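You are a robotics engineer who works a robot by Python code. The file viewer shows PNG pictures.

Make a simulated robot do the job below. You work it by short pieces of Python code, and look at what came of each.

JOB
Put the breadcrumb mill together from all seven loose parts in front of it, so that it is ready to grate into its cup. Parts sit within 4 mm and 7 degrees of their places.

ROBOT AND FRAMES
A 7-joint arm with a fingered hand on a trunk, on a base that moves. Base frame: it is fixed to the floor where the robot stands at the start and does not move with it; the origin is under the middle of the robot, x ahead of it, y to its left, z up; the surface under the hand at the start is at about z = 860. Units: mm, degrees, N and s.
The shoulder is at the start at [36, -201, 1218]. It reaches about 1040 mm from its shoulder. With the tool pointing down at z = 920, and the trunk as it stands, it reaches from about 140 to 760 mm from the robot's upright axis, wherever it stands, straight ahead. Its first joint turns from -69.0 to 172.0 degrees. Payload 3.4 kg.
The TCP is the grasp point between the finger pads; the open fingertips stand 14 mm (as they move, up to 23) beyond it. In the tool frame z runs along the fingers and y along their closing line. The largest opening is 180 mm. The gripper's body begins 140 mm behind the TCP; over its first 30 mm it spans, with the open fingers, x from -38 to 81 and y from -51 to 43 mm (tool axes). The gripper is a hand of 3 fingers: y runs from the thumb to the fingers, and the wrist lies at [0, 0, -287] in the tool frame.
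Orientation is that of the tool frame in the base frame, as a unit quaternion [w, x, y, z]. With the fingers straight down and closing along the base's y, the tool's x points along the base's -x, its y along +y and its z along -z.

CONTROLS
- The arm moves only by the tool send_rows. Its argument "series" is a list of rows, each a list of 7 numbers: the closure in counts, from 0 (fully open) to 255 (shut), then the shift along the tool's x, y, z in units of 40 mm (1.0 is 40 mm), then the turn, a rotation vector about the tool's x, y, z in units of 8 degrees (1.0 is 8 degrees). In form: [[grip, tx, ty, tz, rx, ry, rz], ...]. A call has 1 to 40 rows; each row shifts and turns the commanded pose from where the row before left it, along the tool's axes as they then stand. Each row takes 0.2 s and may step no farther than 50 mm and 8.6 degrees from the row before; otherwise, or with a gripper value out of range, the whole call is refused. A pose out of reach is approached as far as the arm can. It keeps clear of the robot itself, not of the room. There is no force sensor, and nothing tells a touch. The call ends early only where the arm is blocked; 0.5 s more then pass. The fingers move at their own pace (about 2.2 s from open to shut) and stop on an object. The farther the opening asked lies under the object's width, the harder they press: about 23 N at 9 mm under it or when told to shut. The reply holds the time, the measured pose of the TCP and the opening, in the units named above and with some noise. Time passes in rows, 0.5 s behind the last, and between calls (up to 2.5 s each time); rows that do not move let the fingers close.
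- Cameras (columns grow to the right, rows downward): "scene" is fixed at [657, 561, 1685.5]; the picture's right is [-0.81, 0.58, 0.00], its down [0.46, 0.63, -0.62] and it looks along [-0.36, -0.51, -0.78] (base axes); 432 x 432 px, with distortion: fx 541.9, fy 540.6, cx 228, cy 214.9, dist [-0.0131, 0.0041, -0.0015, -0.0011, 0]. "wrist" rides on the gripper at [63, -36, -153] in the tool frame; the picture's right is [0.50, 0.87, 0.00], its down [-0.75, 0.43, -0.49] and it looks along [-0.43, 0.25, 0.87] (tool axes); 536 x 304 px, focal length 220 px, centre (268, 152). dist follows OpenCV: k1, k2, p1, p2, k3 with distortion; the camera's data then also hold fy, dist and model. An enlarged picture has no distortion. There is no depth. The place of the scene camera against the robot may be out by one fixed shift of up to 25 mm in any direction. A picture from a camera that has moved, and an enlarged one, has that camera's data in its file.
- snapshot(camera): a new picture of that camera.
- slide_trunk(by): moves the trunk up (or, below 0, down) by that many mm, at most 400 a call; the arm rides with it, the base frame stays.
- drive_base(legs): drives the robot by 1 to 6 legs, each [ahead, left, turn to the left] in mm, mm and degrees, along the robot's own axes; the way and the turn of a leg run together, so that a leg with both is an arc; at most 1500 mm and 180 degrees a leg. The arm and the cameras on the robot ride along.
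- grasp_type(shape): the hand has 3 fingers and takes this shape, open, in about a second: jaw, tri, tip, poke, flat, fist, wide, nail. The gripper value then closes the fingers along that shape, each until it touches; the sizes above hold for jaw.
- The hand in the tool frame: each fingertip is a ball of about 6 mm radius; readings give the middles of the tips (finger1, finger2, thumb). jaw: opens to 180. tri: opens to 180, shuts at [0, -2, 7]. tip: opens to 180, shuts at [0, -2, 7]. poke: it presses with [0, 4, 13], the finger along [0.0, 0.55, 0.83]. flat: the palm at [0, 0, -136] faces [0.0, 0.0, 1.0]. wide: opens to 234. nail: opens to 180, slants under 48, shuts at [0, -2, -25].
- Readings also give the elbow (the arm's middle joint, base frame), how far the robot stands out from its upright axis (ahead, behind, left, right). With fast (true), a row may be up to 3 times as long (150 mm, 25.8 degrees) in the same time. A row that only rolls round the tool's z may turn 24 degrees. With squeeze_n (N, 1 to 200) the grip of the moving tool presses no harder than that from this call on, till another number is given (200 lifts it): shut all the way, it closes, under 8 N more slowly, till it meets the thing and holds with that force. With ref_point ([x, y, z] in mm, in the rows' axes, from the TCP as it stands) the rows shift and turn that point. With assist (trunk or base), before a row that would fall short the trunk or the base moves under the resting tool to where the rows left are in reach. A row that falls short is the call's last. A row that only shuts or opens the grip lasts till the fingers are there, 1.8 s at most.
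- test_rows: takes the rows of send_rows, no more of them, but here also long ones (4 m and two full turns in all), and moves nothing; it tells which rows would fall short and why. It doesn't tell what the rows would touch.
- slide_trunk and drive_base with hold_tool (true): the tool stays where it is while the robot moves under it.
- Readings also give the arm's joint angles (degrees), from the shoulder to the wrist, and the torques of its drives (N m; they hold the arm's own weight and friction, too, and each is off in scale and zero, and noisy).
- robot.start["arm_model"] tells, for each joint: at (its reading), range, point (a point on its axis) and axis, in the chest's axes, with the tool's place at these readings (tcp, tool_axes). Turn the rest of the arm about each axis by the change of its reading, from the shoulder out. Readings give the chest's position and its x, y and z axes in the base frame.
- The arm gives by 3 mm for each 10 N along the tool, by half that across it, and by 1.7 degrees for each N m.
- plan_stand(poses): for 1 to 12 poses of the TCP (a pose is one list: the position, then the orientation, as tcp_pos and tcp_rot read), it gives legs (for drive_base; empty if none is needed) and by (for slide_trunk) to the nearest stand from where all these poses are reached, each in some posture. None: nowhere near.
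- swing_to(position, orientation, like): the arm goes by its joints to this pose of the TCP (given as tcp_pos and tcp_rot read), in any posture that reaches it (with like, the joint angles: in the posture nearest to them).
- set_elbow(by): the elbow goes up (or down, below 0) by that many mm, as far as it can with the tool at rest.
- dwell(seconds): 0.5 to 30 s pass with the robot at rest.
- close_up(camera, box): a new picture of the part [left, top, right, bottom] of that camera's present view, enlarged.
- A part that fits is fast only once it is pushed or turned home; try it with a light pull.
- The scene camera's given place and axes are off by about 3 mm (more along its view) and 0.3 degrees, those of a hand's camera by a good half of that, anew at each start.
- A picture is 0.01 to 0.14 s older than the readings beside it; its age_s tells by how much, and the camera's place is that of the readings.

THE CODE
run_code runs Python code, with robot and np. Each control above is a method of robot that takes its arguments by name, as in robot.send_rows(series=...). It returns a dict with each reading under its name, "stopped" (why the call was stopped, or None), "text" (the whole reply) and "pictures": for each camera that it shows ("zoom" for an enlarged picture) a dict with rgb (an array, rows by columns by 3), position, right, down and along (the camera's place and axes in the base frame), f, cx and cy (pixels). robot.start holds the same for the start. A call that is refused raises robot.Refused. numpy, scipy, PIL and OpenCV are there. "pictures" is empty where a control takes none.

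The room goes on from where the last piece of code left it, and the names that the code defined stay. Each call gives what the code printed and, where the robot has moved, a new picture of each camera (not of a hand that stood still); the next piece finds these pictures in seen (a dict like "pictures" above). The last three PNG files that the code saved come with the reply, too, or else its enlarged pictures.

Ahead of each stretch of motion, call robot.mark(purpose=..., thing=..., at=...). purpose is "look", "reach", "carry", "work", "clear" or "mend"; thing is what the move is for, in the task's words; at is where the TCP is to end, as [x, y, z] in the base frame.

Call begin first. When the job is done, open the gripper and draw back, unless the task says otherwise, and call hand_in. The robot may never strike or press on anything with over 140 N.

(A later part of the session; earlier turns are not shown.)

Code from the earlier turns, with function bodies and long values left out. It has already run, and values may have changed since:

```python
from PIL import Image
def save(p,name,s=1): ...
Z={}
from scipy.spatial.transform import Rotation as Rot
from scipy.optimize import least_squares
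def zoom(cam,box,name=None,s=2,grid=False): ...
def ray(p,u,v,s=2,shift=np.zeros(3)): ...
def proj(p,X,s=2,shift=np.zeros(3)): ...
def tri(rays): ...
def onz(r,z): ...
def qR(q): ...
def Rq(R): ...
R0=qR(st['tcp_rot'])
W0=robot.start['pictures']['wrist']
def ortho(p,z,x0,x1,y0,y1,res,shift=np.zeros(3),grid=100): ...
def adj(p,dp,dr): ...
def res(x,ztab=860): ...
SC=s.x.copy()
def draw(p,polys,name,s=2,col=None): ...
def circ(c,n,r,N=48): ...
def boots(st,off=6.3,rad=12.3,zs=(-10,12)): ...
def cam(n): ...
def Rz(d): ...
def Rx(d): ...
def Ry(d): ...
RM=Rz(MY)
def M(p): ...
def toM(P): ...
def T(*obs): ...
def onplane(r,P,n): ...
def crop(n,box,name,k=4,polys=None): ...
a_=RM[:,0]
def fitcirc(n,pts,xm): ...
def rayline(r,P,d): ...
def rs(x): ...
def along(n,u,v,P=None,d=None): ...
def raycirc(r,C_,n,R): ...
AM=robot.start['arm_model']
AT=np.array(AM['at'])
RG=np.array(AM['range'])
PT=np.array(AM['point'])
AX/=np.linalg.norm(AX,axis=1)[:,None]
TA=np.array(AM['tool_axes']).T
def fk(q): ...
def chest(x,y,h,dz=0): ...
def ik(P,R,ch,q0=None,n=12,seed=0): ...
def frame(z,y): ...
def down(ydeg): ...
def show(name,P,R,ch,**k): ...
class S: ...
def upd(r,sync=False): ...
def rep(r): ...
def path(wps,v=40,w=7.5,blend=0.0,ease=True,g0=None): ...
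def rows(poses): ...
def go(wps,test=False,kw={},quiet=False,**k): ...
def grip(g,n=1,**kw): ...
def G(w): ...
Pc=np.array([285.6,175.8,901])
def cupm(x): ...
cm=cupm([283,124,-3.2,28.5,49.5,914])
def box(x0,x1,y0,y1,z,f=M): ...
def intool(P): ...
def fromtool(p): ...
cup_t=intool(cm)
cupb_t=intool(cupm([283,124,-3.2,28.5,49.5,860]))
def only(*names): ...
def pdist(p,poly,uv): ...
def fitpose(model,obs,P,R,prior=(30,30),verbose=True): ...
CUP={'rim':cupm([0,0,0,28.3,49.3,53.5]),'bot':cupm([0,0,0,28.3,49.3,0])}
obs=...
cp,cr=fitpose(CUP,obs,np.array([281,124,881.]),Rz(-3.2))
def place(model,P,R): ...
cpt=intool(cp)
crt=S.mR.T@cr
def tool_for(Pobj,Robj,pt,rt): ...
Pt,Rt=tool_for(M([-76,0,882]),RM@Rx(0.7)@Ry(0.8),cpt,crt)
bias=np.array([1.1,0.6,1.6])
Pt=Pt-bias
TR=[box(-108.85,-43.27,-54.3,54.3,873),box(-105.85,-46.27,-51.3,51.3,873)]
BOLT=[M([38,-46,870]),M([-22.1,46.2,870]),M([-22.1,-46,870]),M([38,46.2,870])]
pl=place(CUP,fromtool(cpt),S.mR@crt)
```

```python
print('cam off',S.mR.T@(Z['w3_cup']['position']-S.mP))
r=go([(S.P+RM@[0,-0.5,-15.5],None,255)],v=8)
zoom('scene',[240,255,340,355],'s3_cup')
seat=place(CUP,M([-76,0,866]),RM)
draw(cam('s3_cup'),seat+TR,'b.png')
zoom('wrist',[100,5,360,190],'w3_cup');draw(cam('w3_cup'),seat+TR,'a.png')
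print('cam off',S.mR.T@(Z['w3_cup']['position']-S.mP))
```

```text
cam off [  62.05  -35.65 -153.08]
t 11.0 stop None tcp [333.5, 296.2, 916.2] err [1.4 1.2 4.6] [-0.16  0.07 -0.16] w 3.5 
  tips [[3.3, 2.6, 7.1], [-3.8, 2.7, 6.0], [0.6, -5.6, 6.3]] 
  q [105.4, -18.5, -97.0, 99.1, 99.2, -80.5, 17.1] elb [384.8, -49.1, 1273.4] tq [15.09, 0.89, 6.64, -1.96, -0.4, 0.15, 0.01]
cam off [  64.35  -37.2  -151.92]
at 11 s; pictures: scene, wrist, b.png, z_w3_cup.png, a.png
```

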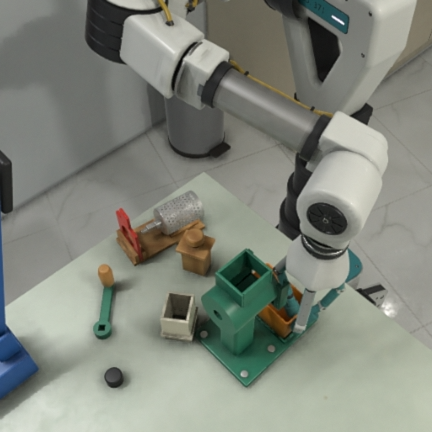

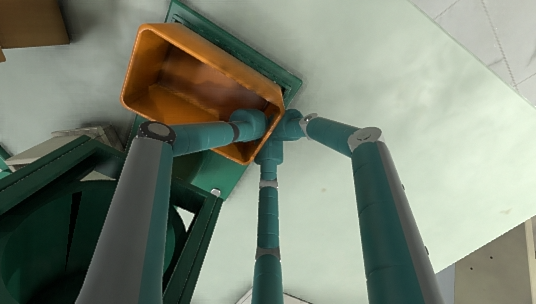

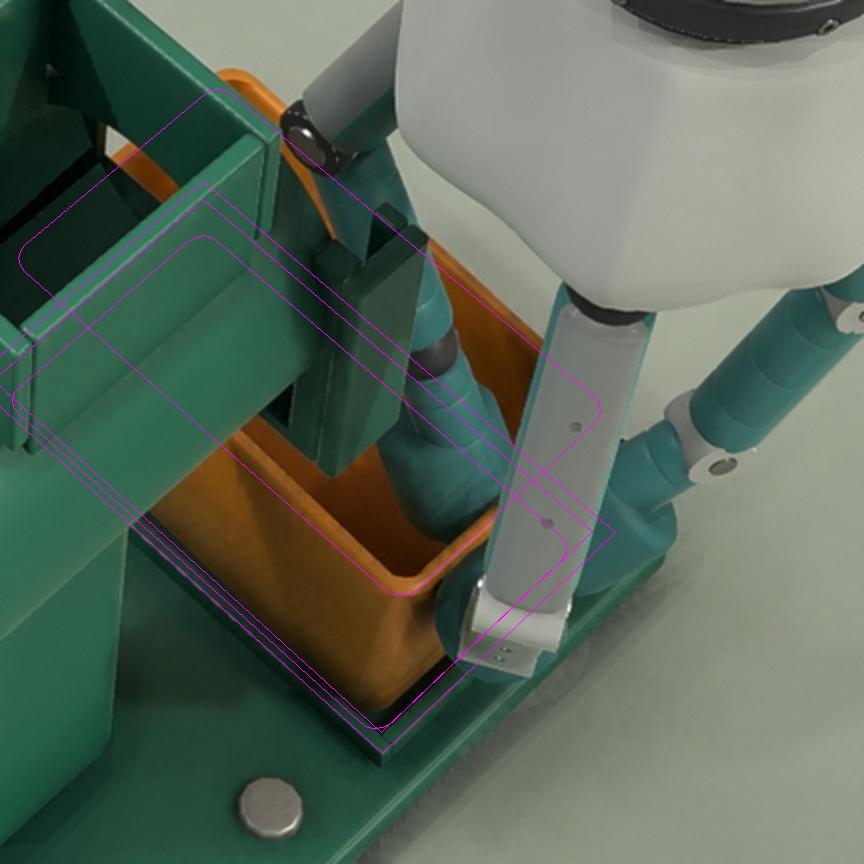

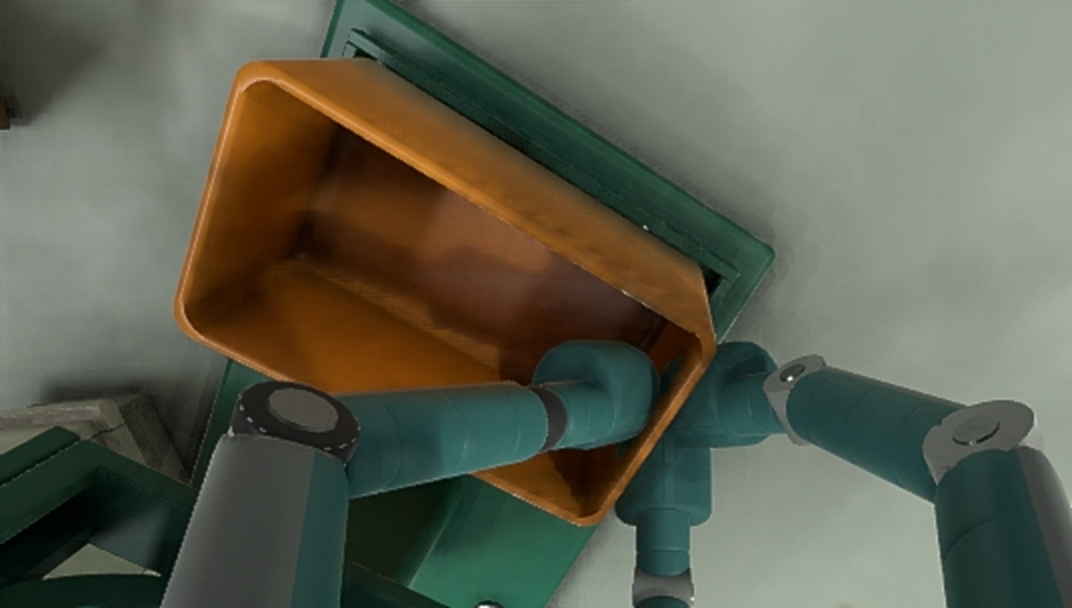

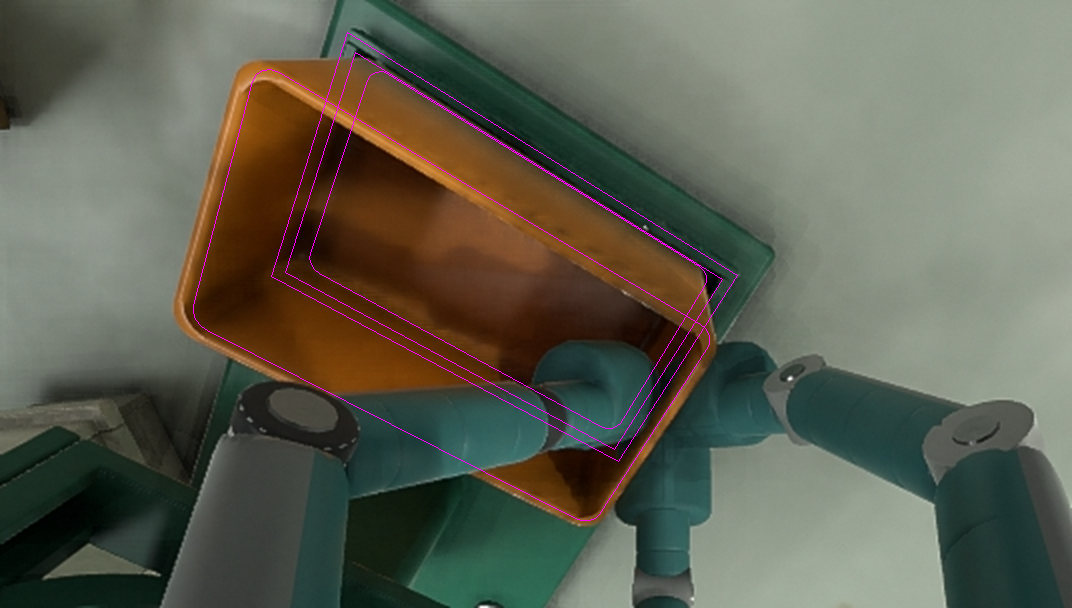

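```python
zoom('wrist',[140,0,230,60],'w4a');zoom('wrist',[240,55,330,115],'w4b');zoom('scene',[250,290,322,362],'s4')
```

```text
at 11 s; pictures: z_w4a.png, z_w4b.png, z_s4.png
```

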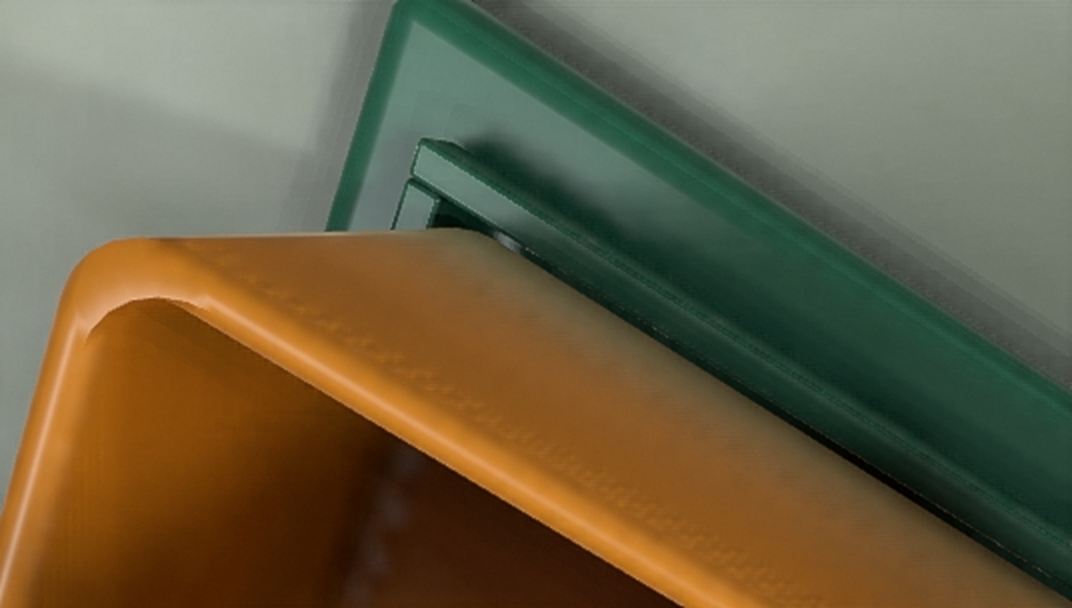

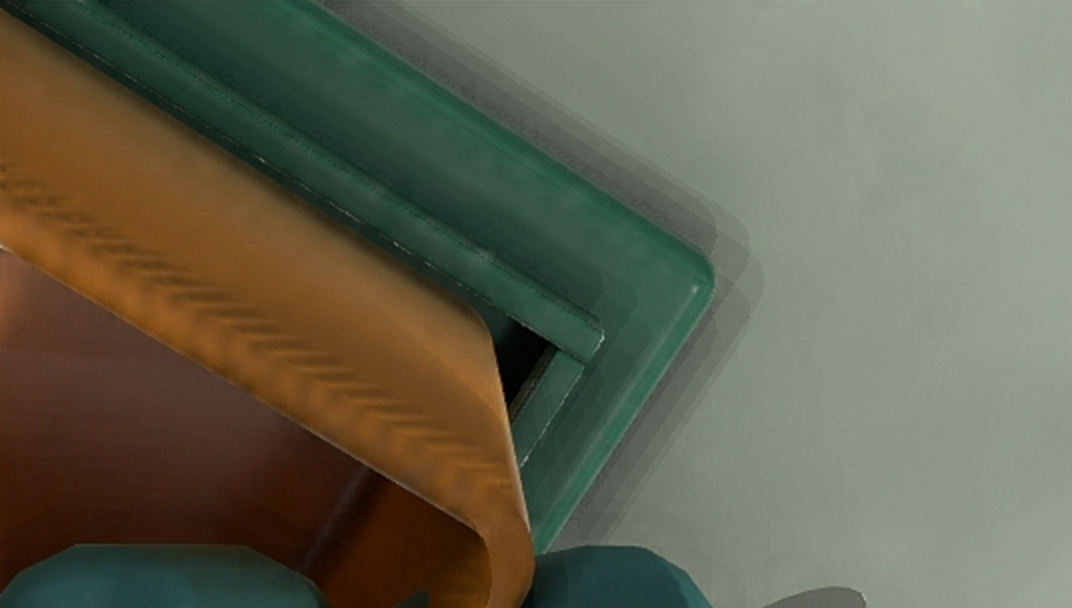

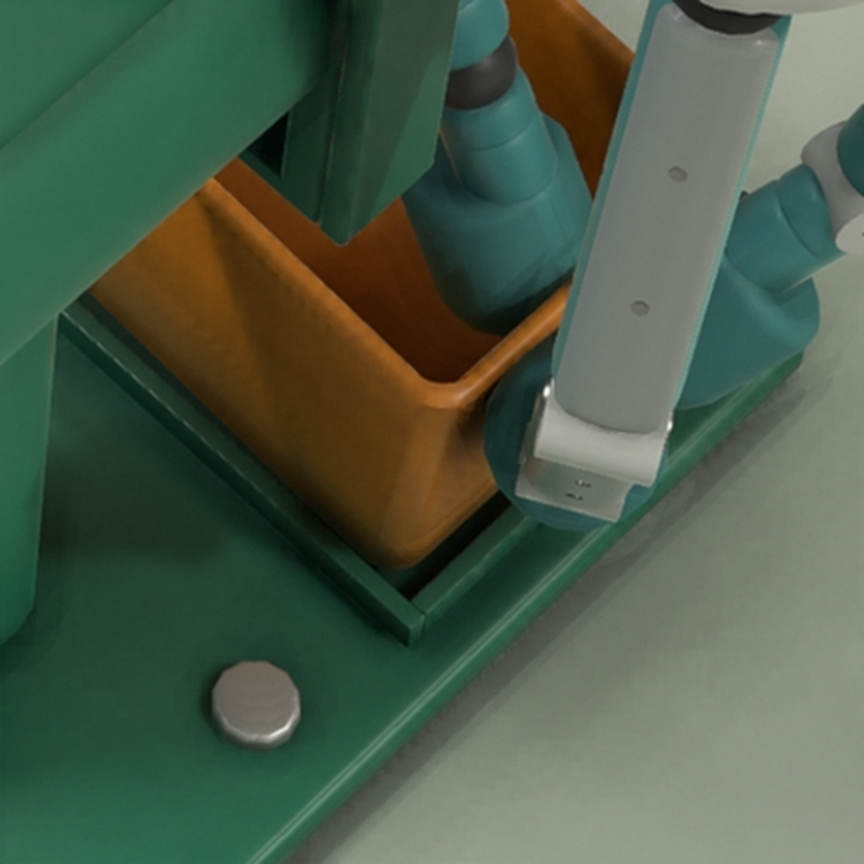

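```python
r=go([(S.P+RM@[0,1,3],None,255),(S.P+RM@[0,3.3,3.5],None,255),(S.P+RM@[0,3.3,1.5],None,255)],v=2.5)
zoom('scene',[240,255,340,355],'s3_cup')
draw(cam('s3_cup'),seat+TR,'b.png')
zoom('wrist',[100,5,360,190],'w3_cup');draw(cam('w3_cup'),seat+TR,'a.png')
zoom('wrist',[140,0,230,60],'w4a')
print('cam off',S.mR.T@(Z['w3_cup']['position']-S.mP))
only('a.png','b.png','z_w4a.png')
```

```text
t 12.2 stop None tcp [332.5, 299.0, 916.5] err [0.8 0.7 3.4] [-0.14 -0.16 -0.16] w 3.8 
  tips [[3.3, 2.6, 7.1], [-3.8, 2.7, 6.0], [0.6, -5.6, 6.3]] 
  q [105.3, -19.0, -96.9, 98.5, 99.2, -80.7, 17.0] elb [385.2, -43.9, 1271.6] tq [15.28, 1.15, 6.92, -1.6, -0.48, 0.46, 0.03]
cam off [  62.63  -37.6  -154.03]
at 12 s; pictures: scene, wrist, a.png, b.png, z_w4a.png
```

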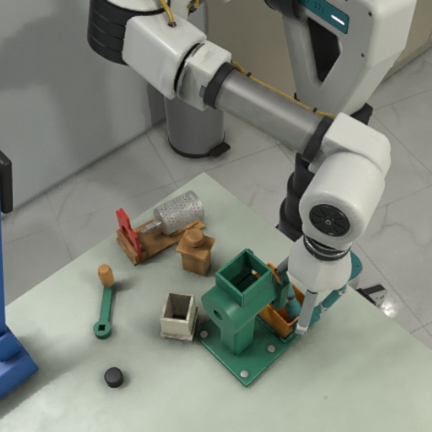

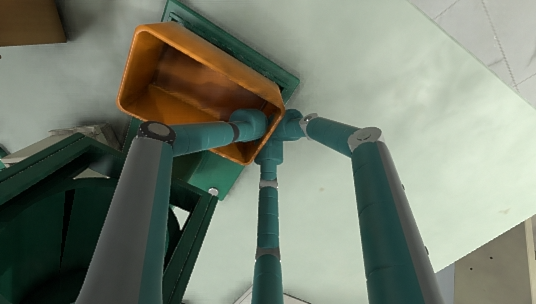

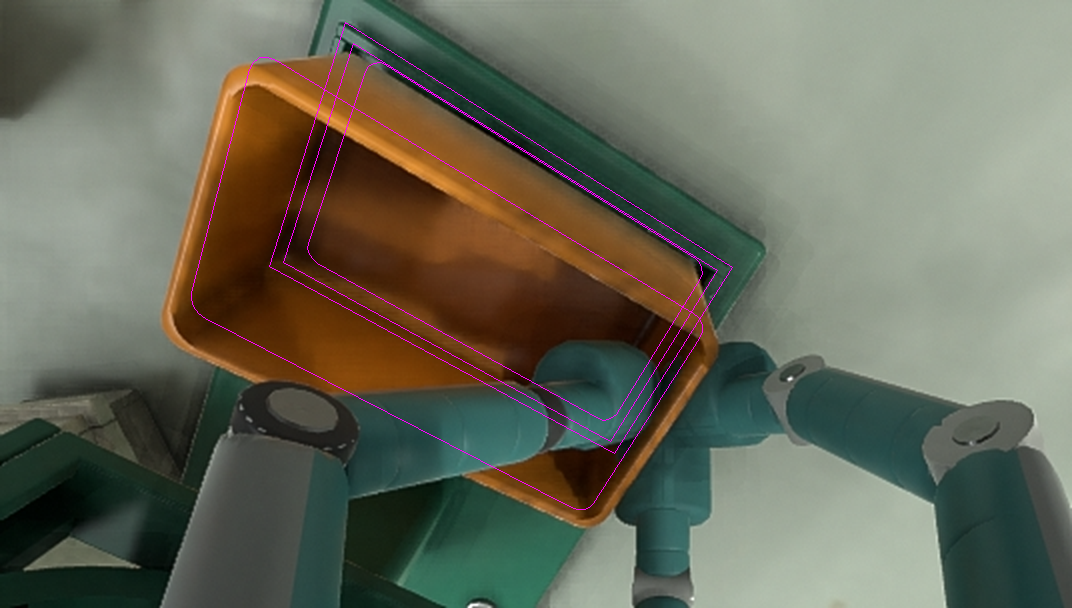

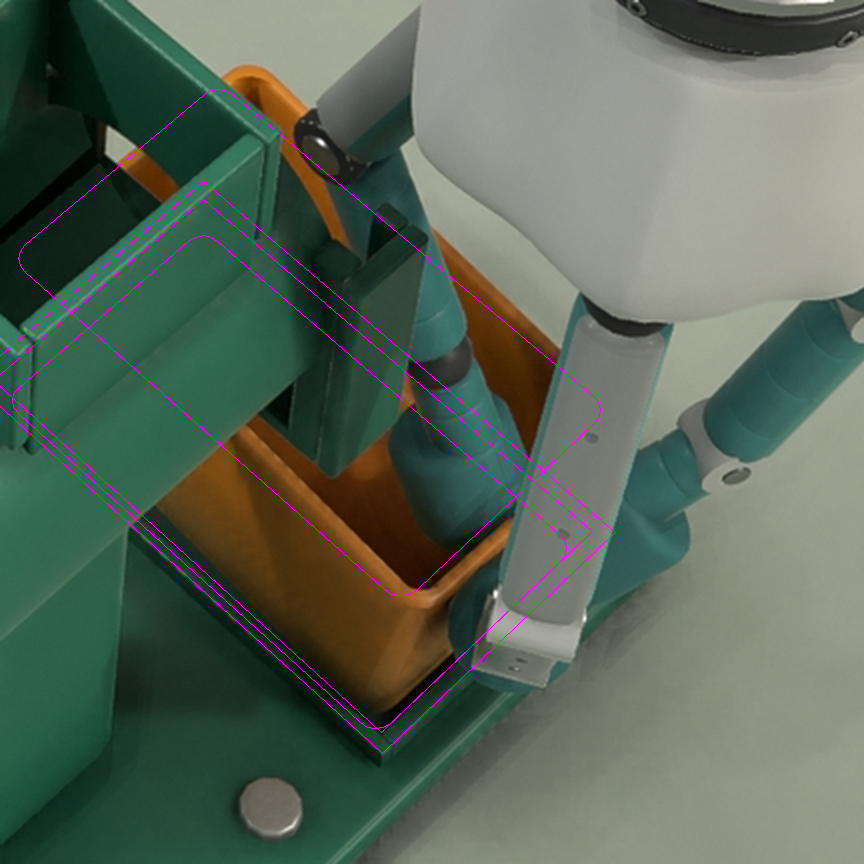

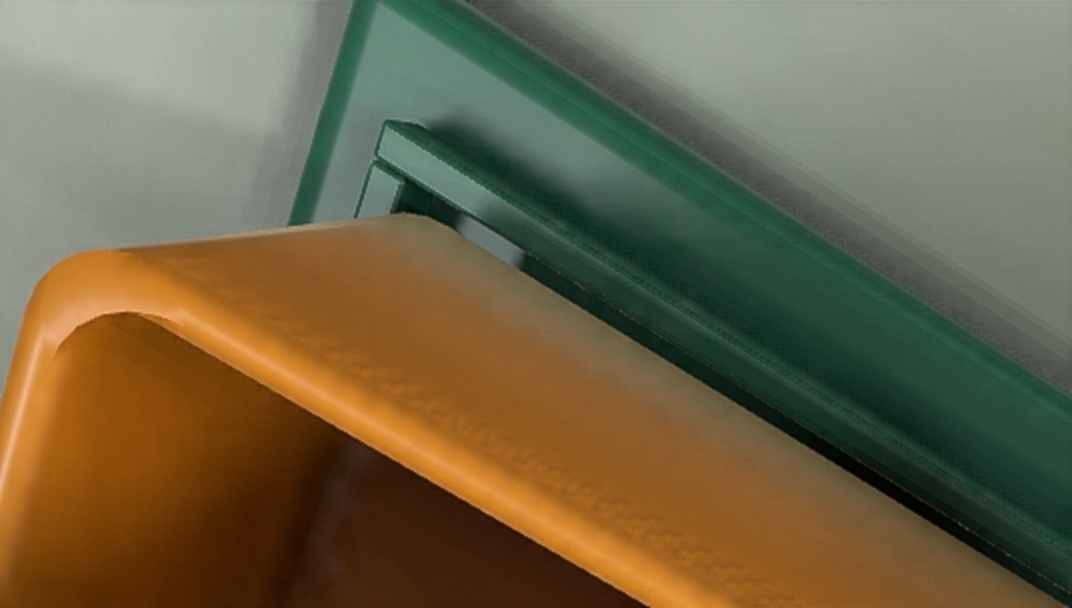

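```python
_z=zoom
def zoom(camn,box,name=None,s=2):
    p=_z(camn,box,name,s);p['mP']=S.mP.copy();p['mR']=S.mR.copy();return p
for n in['w3_cup','w4a']: Z[n]['mP']=S.mP.copy();Z[n]['mR']=S.mR.copy()
def axes(p): return np.stack([p['right'],p['down'],p['along']],1)
print(R0.T@axes(W0)*100);print(S.mR.T@axes(Z['w3_cup'])*100)
CO=np.array([62.8,-36.5,-152.6]);CR=R0.T@axes(W0)
def cam(n):
    p=Z[n] if isinstance(n,str) else n
    if abs(p['position'][0]-657)<0.01 and abs(p['position'][2]-1685.5)<0.01: return adj(p,SC[:3],SC[3:])
    if 'mP' in p:
        q=dict(p);q['position']=p['mP']+p['mR']@CO;return q
    return p
obs=[('w3_cup','rim',[(222,82),(164,305),(200,361),(240,379),(500,490),(565,522),(612,510),(712,368)]),('s3_cup','rim',[(228,73),(285,84),(470,260),(550,345),(270,493),(380,597),(450,592)]),('s3_cup','bot',[(415,698),(445,672)]),('w3_cup','bot',[(400,80),(550,173),(685,258)])]
cp,cr=fitpose(CUP,obs,M([-76,0,871.]),RM@Rx(-6));print(toM(cp),Rot.from_matrix(RM.T@cr).as_euler('xyz',degrees=True))
print(toM(np.array([[28.3,49.3,0],[-28.3,49.3,0],[-28.3,-49.3,0],[28.3,-49.3,0]])@cr.T+cp))
draw(cam('w3_cup'),place(CUP,cp,cr)+TR+BOLT,'a.png');draw(cam('s3_cup'),place(CUP,cp,cr)+TR,'b.png')
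```

```text
[[ 50.06 -75.35 -42.61]
 [ 86.57  43.62  24.55]
 [  0.09 -49.19  87.07]]
[[ 50.29 -75.28 -42.48]
 [ 86.43  43.8   24.7 ]
 [  0.   -49.12  87.09]]
dx [-1.35 -1.06  5.01 -1.47  2.42 -1.37] res [ 0.8  0.9  0.   0.1 -0.8 -0.2  0.1 -0.4  0.   0.8  1.2  0.2  2.   1.1  0.3  2.2  2.5 -0.  -0.1 -0.5] sd [0.29 0.61 0.45 0.75 0.82 0.38]
[-77.49  -0.85 876.01] [-7.13  2.6  -1.39]
[[ -48.31   47.37  868.61]
 [-104.84   48.74  871.17]
 [-106.66  -49.08  883.4 ]
 [ -50.14  -50.45  880.84]]
at 12 s; pictures: a.png, b.png
```

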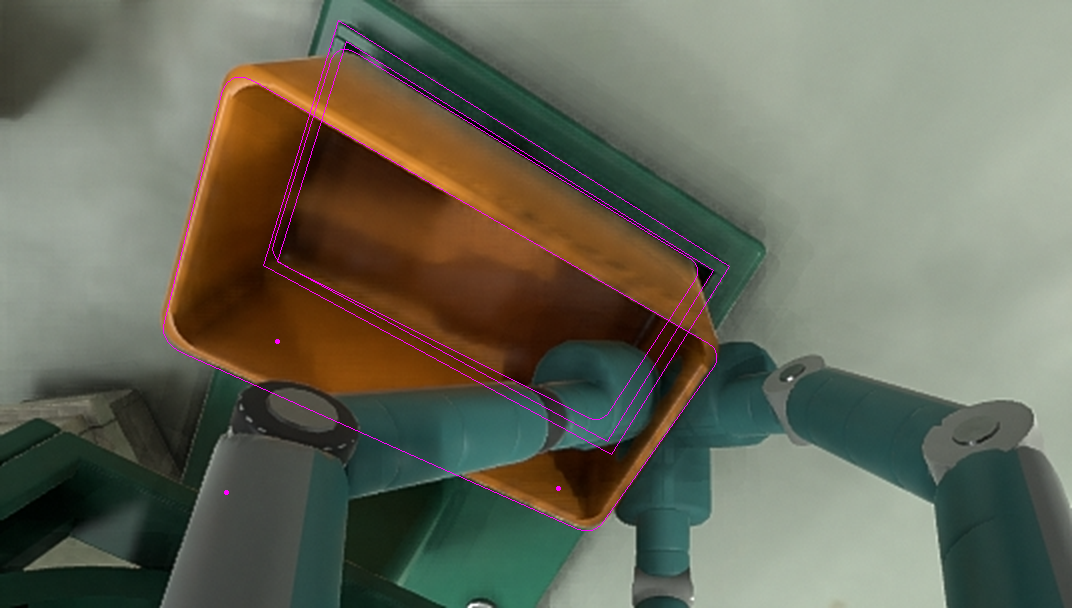

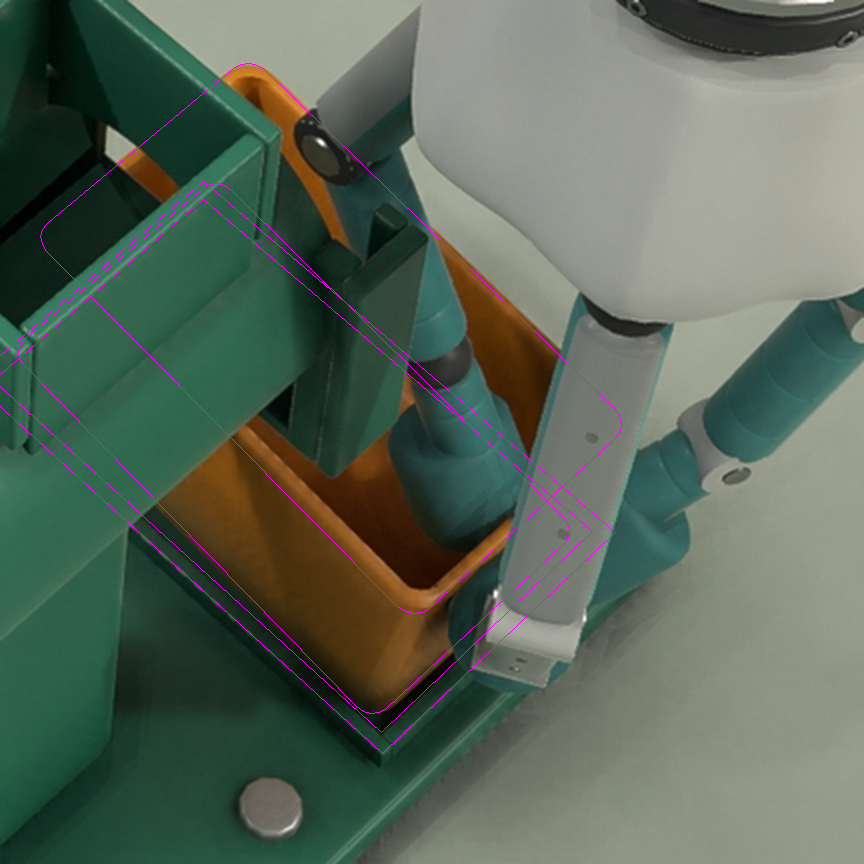

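```python
robot.mark(purpose='mend',thing='cup',at=list(M([-76,52,916])))
edge=np.array([0,49.3,0])@cr.T+cp
dR=RM@Rz(0.8)@Rx(5.5)@Ry(-1.2)@RM.T
Pm=S.mP-bias
def about(newedge): return newedge+dR@(Pm-edge)
e_new=M([-76.2,50.2,toM(edge)[2]])
Rn=dR@S.R
print(toM(about(e_new)))
r=go([(Pm+[0,0,3.5],None,255),(about(e_new+[0,0,3.5]),Rn,255),(about(e_new+[0,0,-0.5]),Rn,255)],v=3,w=3)
zoom('scene',[240,255,340,355],'s3_cup')
seat=place(CUP,M([-76,0,867]),RM)
draw(cam('s3_cup'),seat+TR,'b.png')
zoom('wrist',[100,5,360,190],'w5_cup');draw(cam('w5_cup'),seat+TR,'a.png')
zoom('wrist',[140,0,230,60],'w5a')
print('cam off',S.mR.T@(Z['w5_cup']['position']-S.mP))
only('a.png','b.png','z_w5a.png')
```

```text
[-77.91  52.23 915.28]
t 14.0 stop None tcp [331.9, 295.1, 915.6] err [ 0.8 -1.   0.8] [-0.13  0.07 -0.25] w 3.8 
  tips [[3.4, 3.8, 5.4], [-3.8, 2.7, 6.0], [0.6, -5.6, 6.3]] 
  q [104.6, -14.3, -97.0, 105.3, 94.5, -75.8, 19.3] elb [396.4, -75.9, 1269.7] tq [16.65, 1.11, 7.95, -1.58, -0.87, 0.02, -0.01]
cam off [  62.8   -36.26 -155.07]
at 14 s; pictures: scene, wrist, a.png, b.png, z_w5a.png
```

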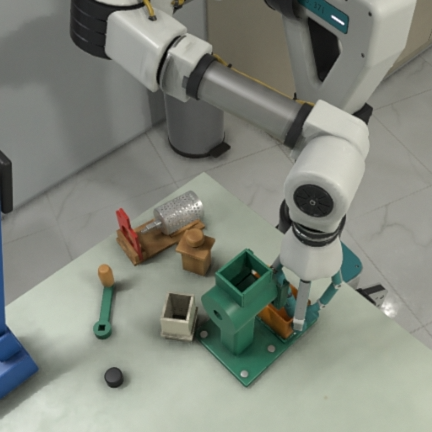

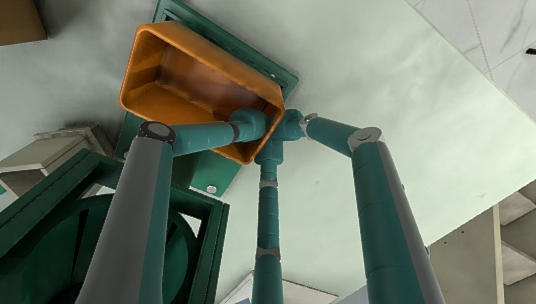

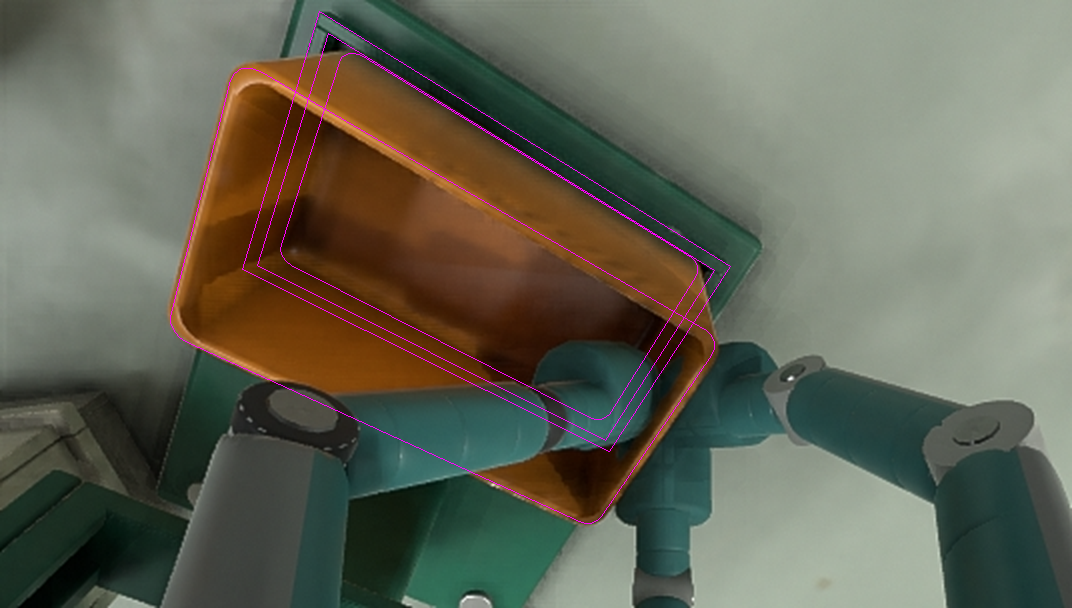

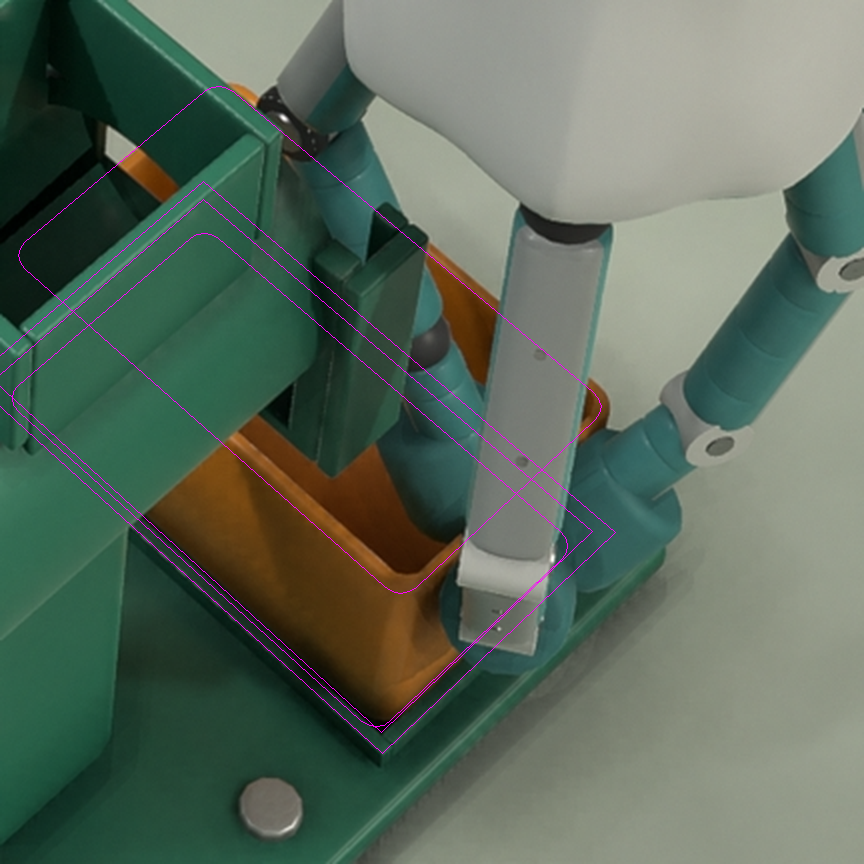

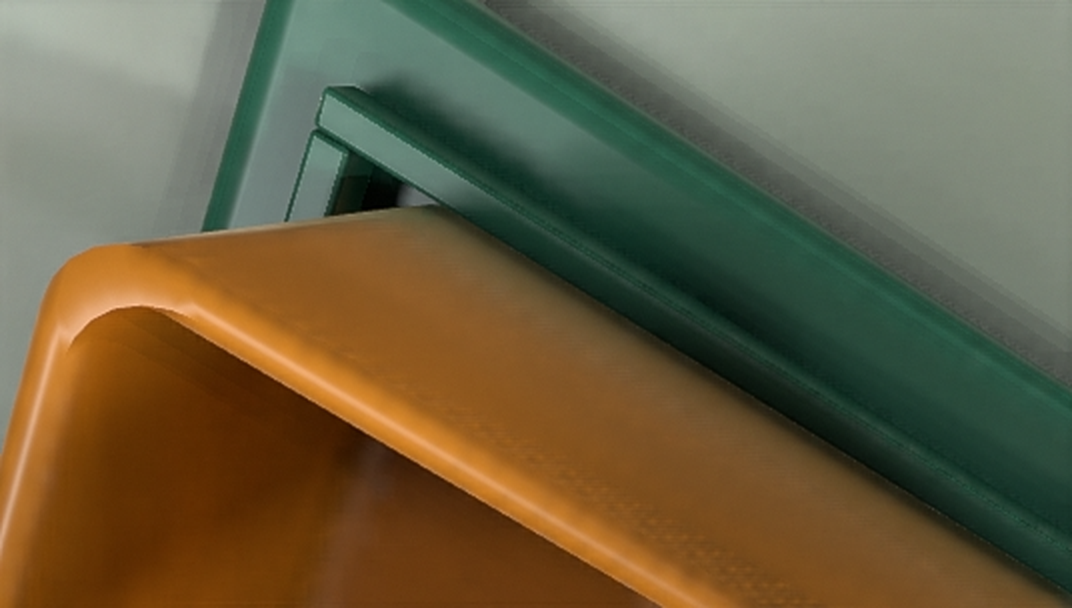

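```python
zoom('wrist',[0,110,260,304],'w5_mill')
robot.mark(purpose='clear',thing='cup',at=list(M([-110,52,975])))
r=grip(G(30))
r=go([(S.P+[0,0,38],None,G(34)),(M([-115,52,975]),down(104),G(50))],v=25,blend=0.5)
zoom('wrist',[60,20,360,304],'w6');zoom('scene',[225,240,335,350],'s6')
draw(cam('w6'),seat+TR+BOLT,'a.png');draw(cam('s6'),seat+TR,'b.png')
print('cam off',S.mR.T@(Z['w6']['position']-S.mP))
only('z_w5_mill.png','a.png','b.png')
```

```text
t 15.4 stop None tcp [331.8, 294.9, 916.9] err [ 0.7 -1.2  2.1] [-0.13  0.07 -0.25] w 30.4 
  tips [[18.8, 11.1, 6.6], [-18.2, 11.1, 6.9], [1.0, -20.8, 6.3]] 
  q [104.6, -14.4, -97.1, 105.3, 94.5, -75.8, 19.4] elb [396.4, -75.9, 1269.7] tq [17.48, 1.3, 8.43, -1.58, -0.78, 0.05, -0.02]
t 16.9 stop None tcp [294.4, 290.0, 975.3] err [-0.1 -0.5  0.3] [-0.11 -0.01  0.14] w 49.1 
  tips [[26.8, 14.8, 7.1], [-26.6, 14.8, 7.8], [-0.6, -31.2, 7.4]] 
  q [107.2, -16.2, -90.2, 105.0, 102.1, -82.8, 16.3] elb [385.6, -64.0, 1301.1] tq [17.14, 2.39, 8.93, -1.73, -0.7, -0.02, 0.09]
cam off [  61.12  -36.07 -154.31]
at 17 s; pictures: scene, wrist, z_w5_mill.png, a.png, b.png
```

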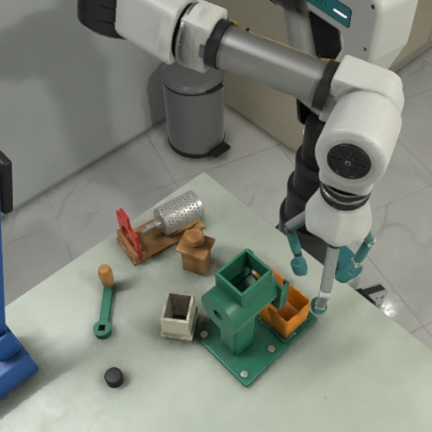

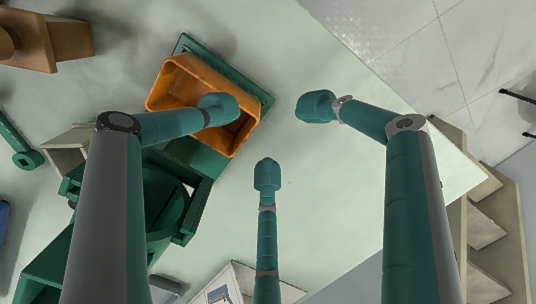

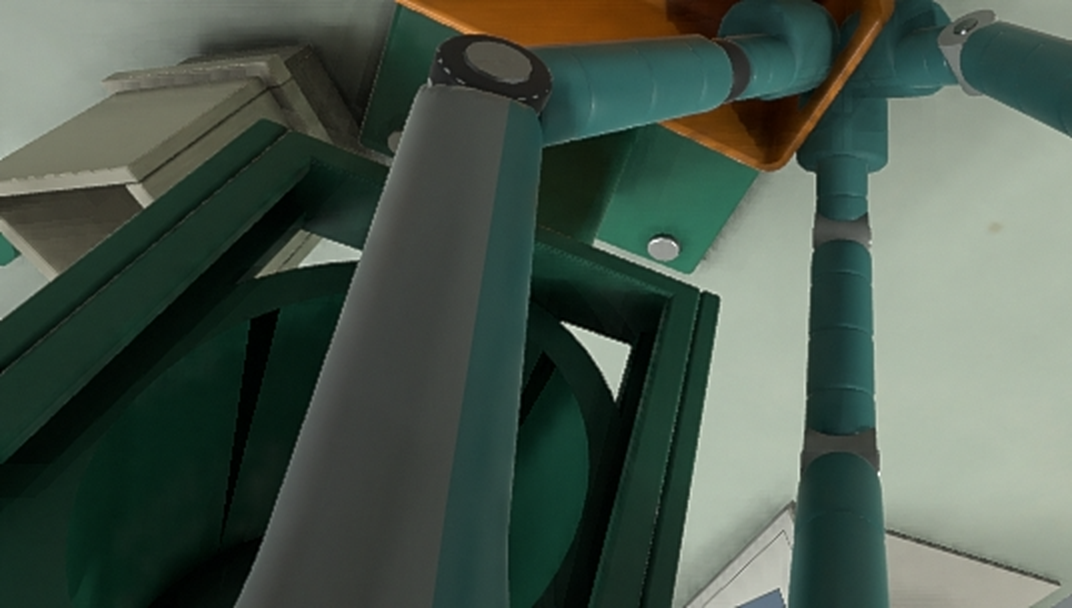

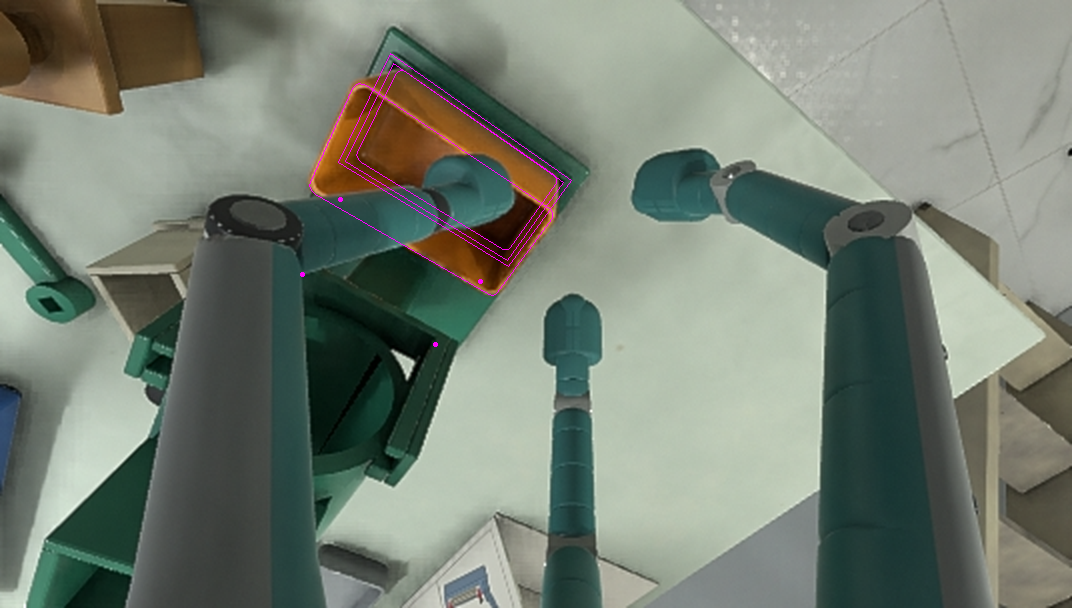

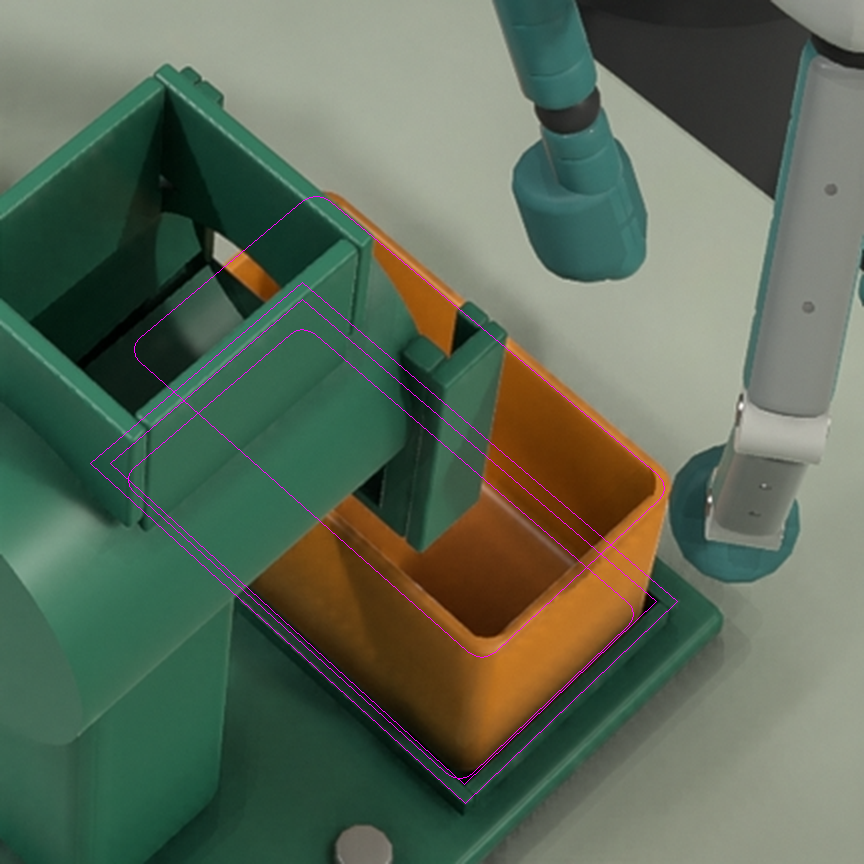

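```python
KX=[np.array([[0,-a[2],a[1]],[a[2],0,-a[0]],[-a[1],a[0],0]]) for a in AX];KK=[k@k for k in KX];TCPm=np.array(AM['tcp'])
def fkb(Q):
    N=len(Q);R=np.tile(np.eye(3),(N,1,1));t=np.zeros((N,3));pts=[];axs=[]
    for i in range(7):
        pts.append(R@PT[i]+t);axs.append(R@AX[i])
        th=np.radians(Q[:,i]-AT[i])[:,None,None];Ri=np.eye(3)+np.sin(th)*KX[i]+(1-np.cos(th))*KK[i]
        t=t+np.einsum('nij,nj->ni',R,PT[i]-Ri@PT[i]);R=R@Ri
    return R@TCPm+t,R@TA,np.stack(pts,1),np.stack(axs,1)
def ikb(P,R,ch,N=150,Q=None,it=30,seed=0):
    c,A=ch;Pc=A.T@(np.array(P,float)-c);Rc=A.T@R
    if Q is None: Q=np.random.default_rng(seed).uniform(RG[:,0],RG[:,1],(N,7))
    Q=np.atleast_2d(Q).astype(float).copy()
    for k in range(it):
        p,r,pts,axs=fkb(Q);e=np.c_[Pc-p,300*Rot.from_matrix(Rc@r.transpose(0,2,1)).as_rotvec()]
        J=np.concatenate([np.cross(axs,p[:,None]-pts),300*axs],2).transpose(0,2,1)
        dq=np.degrees((J.transpose(0,2,1)@np.linalg.solve(J@J.transpose(0,2,1)+200*np.eye(6),e[...,None]))[...,0])
        dq*=np.minimum(1,30/(np.abs(dq).max(1)+1e-9))[:,None];Q=np.clip(Q+dq,RG[:,0],RG[:,1])
    p,r,pts,axs=fkb(Q);e=np.c_[Pc-p,300*Rot.from_matrix(Rc@r.transpose(0,2,1)).as_rotvec()]
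    ok=np.linalg.norm(e,axis=1)<2;Q=Q[ok];pts=pts[ok]@A.T+c
    return Q,np.minimum(Q-RG[:,0],RG[:,1]-Q).min(1),pts
def best(P,R,ch,filt=None,**k):
    Q,m,pts=ikb(P,R,ch,**k)
    if filt is not None and len(Q): f=filt(Q,pts);Q,m,pts=Q[f],m[f],pts[f]
    if not len(Q): return None
    i=m.argmax();return Q[i],m[i],pts[i]
Rh=frame(a_,[0,0,-1]);Rdp=frame(Ry(8)[:,0],[0,0,-1])
keys={'pre':([280,-1,905],Rdp),'pick':([332,-1,896],Rdp),'ins0':(M([-175,0,1010]),Rh),'ins1':(M([-52,0,1030]),Rh)}
import time;t0=time.time()
for stand in[(-280,0,0,0),(-280,0,15,0),(-300,-60,20,0),(-250,-120,35,0),(-200,-200,50,0),(-130,-260,65,100),(-330,40,10,-100),(-220,60,0,0)]:
    ch=chest(*stand);print(stand)
    for k,(P,R) in keys.items():
        b=best(P,R,ch,filt=lambda Q,p:Q[:,4]>0)
        b2=best(P,R,ch,filt=lambda Q,p:Q[:,4]<0)
        print('  ',k,*[None if x is None else (x[0].round().astype(int).tolist(),round(x[1]),x[2][3].round().astype(int).tolist()) for x in(b,b2)])
print(time.time()-t0)
```

```text
(-280, 0, 0, 0)
   pre ([52, 30, -89, 129, 147, 97, 84], 15, [21, -363, 989]) ([8, 17, -57, 113, -62, -63, -107], 31, [-196, -285, 845])
   pick ([-2, 0, -24, 123, 142, 42, 31], 21, [-250, -188, 832]) ([15, 17, -57, 106, -57, -61, -104], 38, [-152, -287, 853])
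   ins0 ([40, -1, -78, 117, 132, 91, 61], 22, [-8, -165, 915]) ([39, -2, -90, 100, -53, -89, -100], 21, [-17, -155, 910])
   ins1 ([53, -2, -73, 101, 145, 82, 68], 19, [56, -156, 981]) ([62, -2, -97, 88, -31, -86, -84], 21, [82, -153, 1017])
(-280, 0, 15, 0)
   pre ([48, 42, -86, 136, 145, 106, 87], 8, [79, -353, 1003]) ([-12, 7, -32, 119, -70, -51, -113], 25, [-254, -234, 840])
   pick ([47, 43, -80, 129, 148, 98, 88], 15, [77, -359, 1005]) ([-3, 13, -33, 113, -64, -54, -110], 31, [-187, -252, 838])
   ins0 ([29, 7, -64, 125, 124, 89, 54], 19, [-14, -154, 878]) ([24, 3, -70, 105, -65, -83, -109], 26, [-52, -137, 862])
   ins1 ([39, 7, -55, 111, 136, 79, 57], 28, [41, -140, 915]) ([48, 9, -78, 95, -44, -85, -96], 30, [79, -143, 949])
(-300, -60, 20, 0)
   pre ([29, 35, -63, 131, 137, 98, 73], 13, [18, -367, 926]) ([6, 20, -50, 114, -63, -76, -102], 30, [-120, -326, 851])
   pick ([32, 36, -61, 125, 142, 92, 77], 19, [35, -367, 940]) ([14, 24, -52, 108, -57, -76, -98], 36, [-69, -332, 867])
   ins0 ([29, 1, -59, 116, 121, 86, 54], 24, [-33, -155, 879]) ([32, 1, -71, 97, -61, -88, -104], 24, [-20, -147, 887])
   ins1 ([46, 5, -57, 102, 137, 82, 62], 27, [62, -150, 946]) ([46, 4, -70, 85, -47, -81, -97], 27, [56, -141, 943])
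(-250, -120, 35, 0)
   pre ([15, 31, -54, 136, 122, 105, 67], 8, [66, -357, 885]) ([-9, 6, -34, 116, -79, -71, -106], 28, [-140, -313, 837])
   pick ([14, 32, -46, 131, 128, 98, 69], 13, [71, -365, 890]) ([-2, 12, -34, 112, -71, -74, -104], 32, [-76, -321, 837])
   ins0 ([25, -1, -54, 116, 111, 92, 52], 22, [9, -148, 868]) ([26, -2, -61, 95, -70, -92, -107], 21, [7, -137, 871])
   ins1 ([37, 5, -46, 107, 125, 87, 56], 28, [92, -141, 910]) ([40, 6, -60, 88, -55, -88, -102], 27, [100, -133, 919])
(-200, -200, 50, 0)
   pre ([-1, 14, -39, 135, 103, 99, 59], 9, [30, -352, 839]) ([-7, 4, -35, 113, -84, -87, -103], 27, [-45, -338, 834])
   pick ([-10, -2, -19, 133, 104, 73, 55], 11, [-77, -333, 837]) ([-2, 11, -35, 111, -75, -89, -101], 26, [17, -342, 836])
   ins0 ([22, -7, -45, 110, 99, 92, 52], 16, [17, -146, 867]) ([25, -6, -50, 88, -78, -95, -107], 17, [30, -134, 875])
   ins1 ([37, 6, -42, 105, 119, 94, 56], 21, [142, -136, 911]) ([35, 2, -47, 84, -65, -90, -105], 25, [113, -126, 903])
(-130, -260, 65, 100)
   pre ([-12, -1, -30, 119, 89, 94, 74], 21, [18, -369, 939]) ([-10, -2, -29, 97, -90, -93, -85], 21, [15, -357, 938])
   pick ([-13, -4, -19, 119, 91, 83, 74], 19, [2, -367, 941]) ([-11, -3, -21, 96, -90, -85, -85], 20, [15, -356, 938])
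   ins0 ([20, -7, -40, 95, 93, 99, 67], 16, [63, -162, 963]) ([22, -8, -42, 72, -84, -99, -91], 15, [59, -152, 968])
   ins1 ([27, 3, -33, 96, 105, 93, 66], 22, [146, -152, 976]) ([28, 1, -38, 74, -74, -92, -93], 23, [135, -143, 978])
(-330, 40, 10, -100)
   pre ([-3, -4, -6, 140, 160, 53, 10], 4, [-275, -123, 733]) ([-2, -5, -25, 127, -48, -51, -148], 17, [-275, -106, 735])
   pick ([20, 30, -30, 132, 156, 73, 50], 8, [-103, -305, 801]) ([22, 30, -49, 121, -41, -73, -111], 23, [-103, -295, 796])
   ins0 ([50, 10, -64, 129, 145, 99, 54], 15, [35, -141, 869]) ([35, 2, -67, 113, -52, -85, -120], 25, [-50, -101, 798])
   ins1 ([38, -3, -38, 112, 145, 70, 36], 19, [-28, -73, 820]) ([58, 10, -74, 100, -32, -83, -103], 32, [59, -130, 903])
(-220, 60, 0, 0)
   pre ([-27, -5, -12, 138, 159, 27, 9], 5, [-348, -99, 871]) ([-9, 21, -47, 123, -67, -54, -108], 21, [-238, -255, 853])
   pick ([61, 37, -100, 133, 150, 98, 94], 11, [87, -349, 1040]) ([2, 24, -51, 117, -61, -57, -105], 27, [-172, -272, 855])
   ins0 ([42, 7, -86, 131, 130, 101, 61], 13, [59, -153, 919]) ([30, 5, -89, 113, -62, -89, -106], 26, [-11, -141, 873])
   ins1 ([36, 3, -64, 119, 136, 78, 54], 25, [34, -134, 900]) ([45, 4, -86, 103, -47, -84, -99], 27, [74, -138, 931])
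2.3774821758270264
at 17 s; pictures: none, as the robot has not moved
```

```python
zoom('scene',[120,30,330,240],'s_floor')
for uv in[(440,335),(700,490),(0,455),(130,390)]: print(onz(ray(cam('s_floor'),*uv),0))
```

```text
[ -473.65 -1028.3      0.  ]
[-555.04 -665.49    0.  ]
[   26.62 -1143.6      0.  ]
[ -140.27 -1151.94     0.  ]
at 17 s; pictures: z_s_floor.png
```

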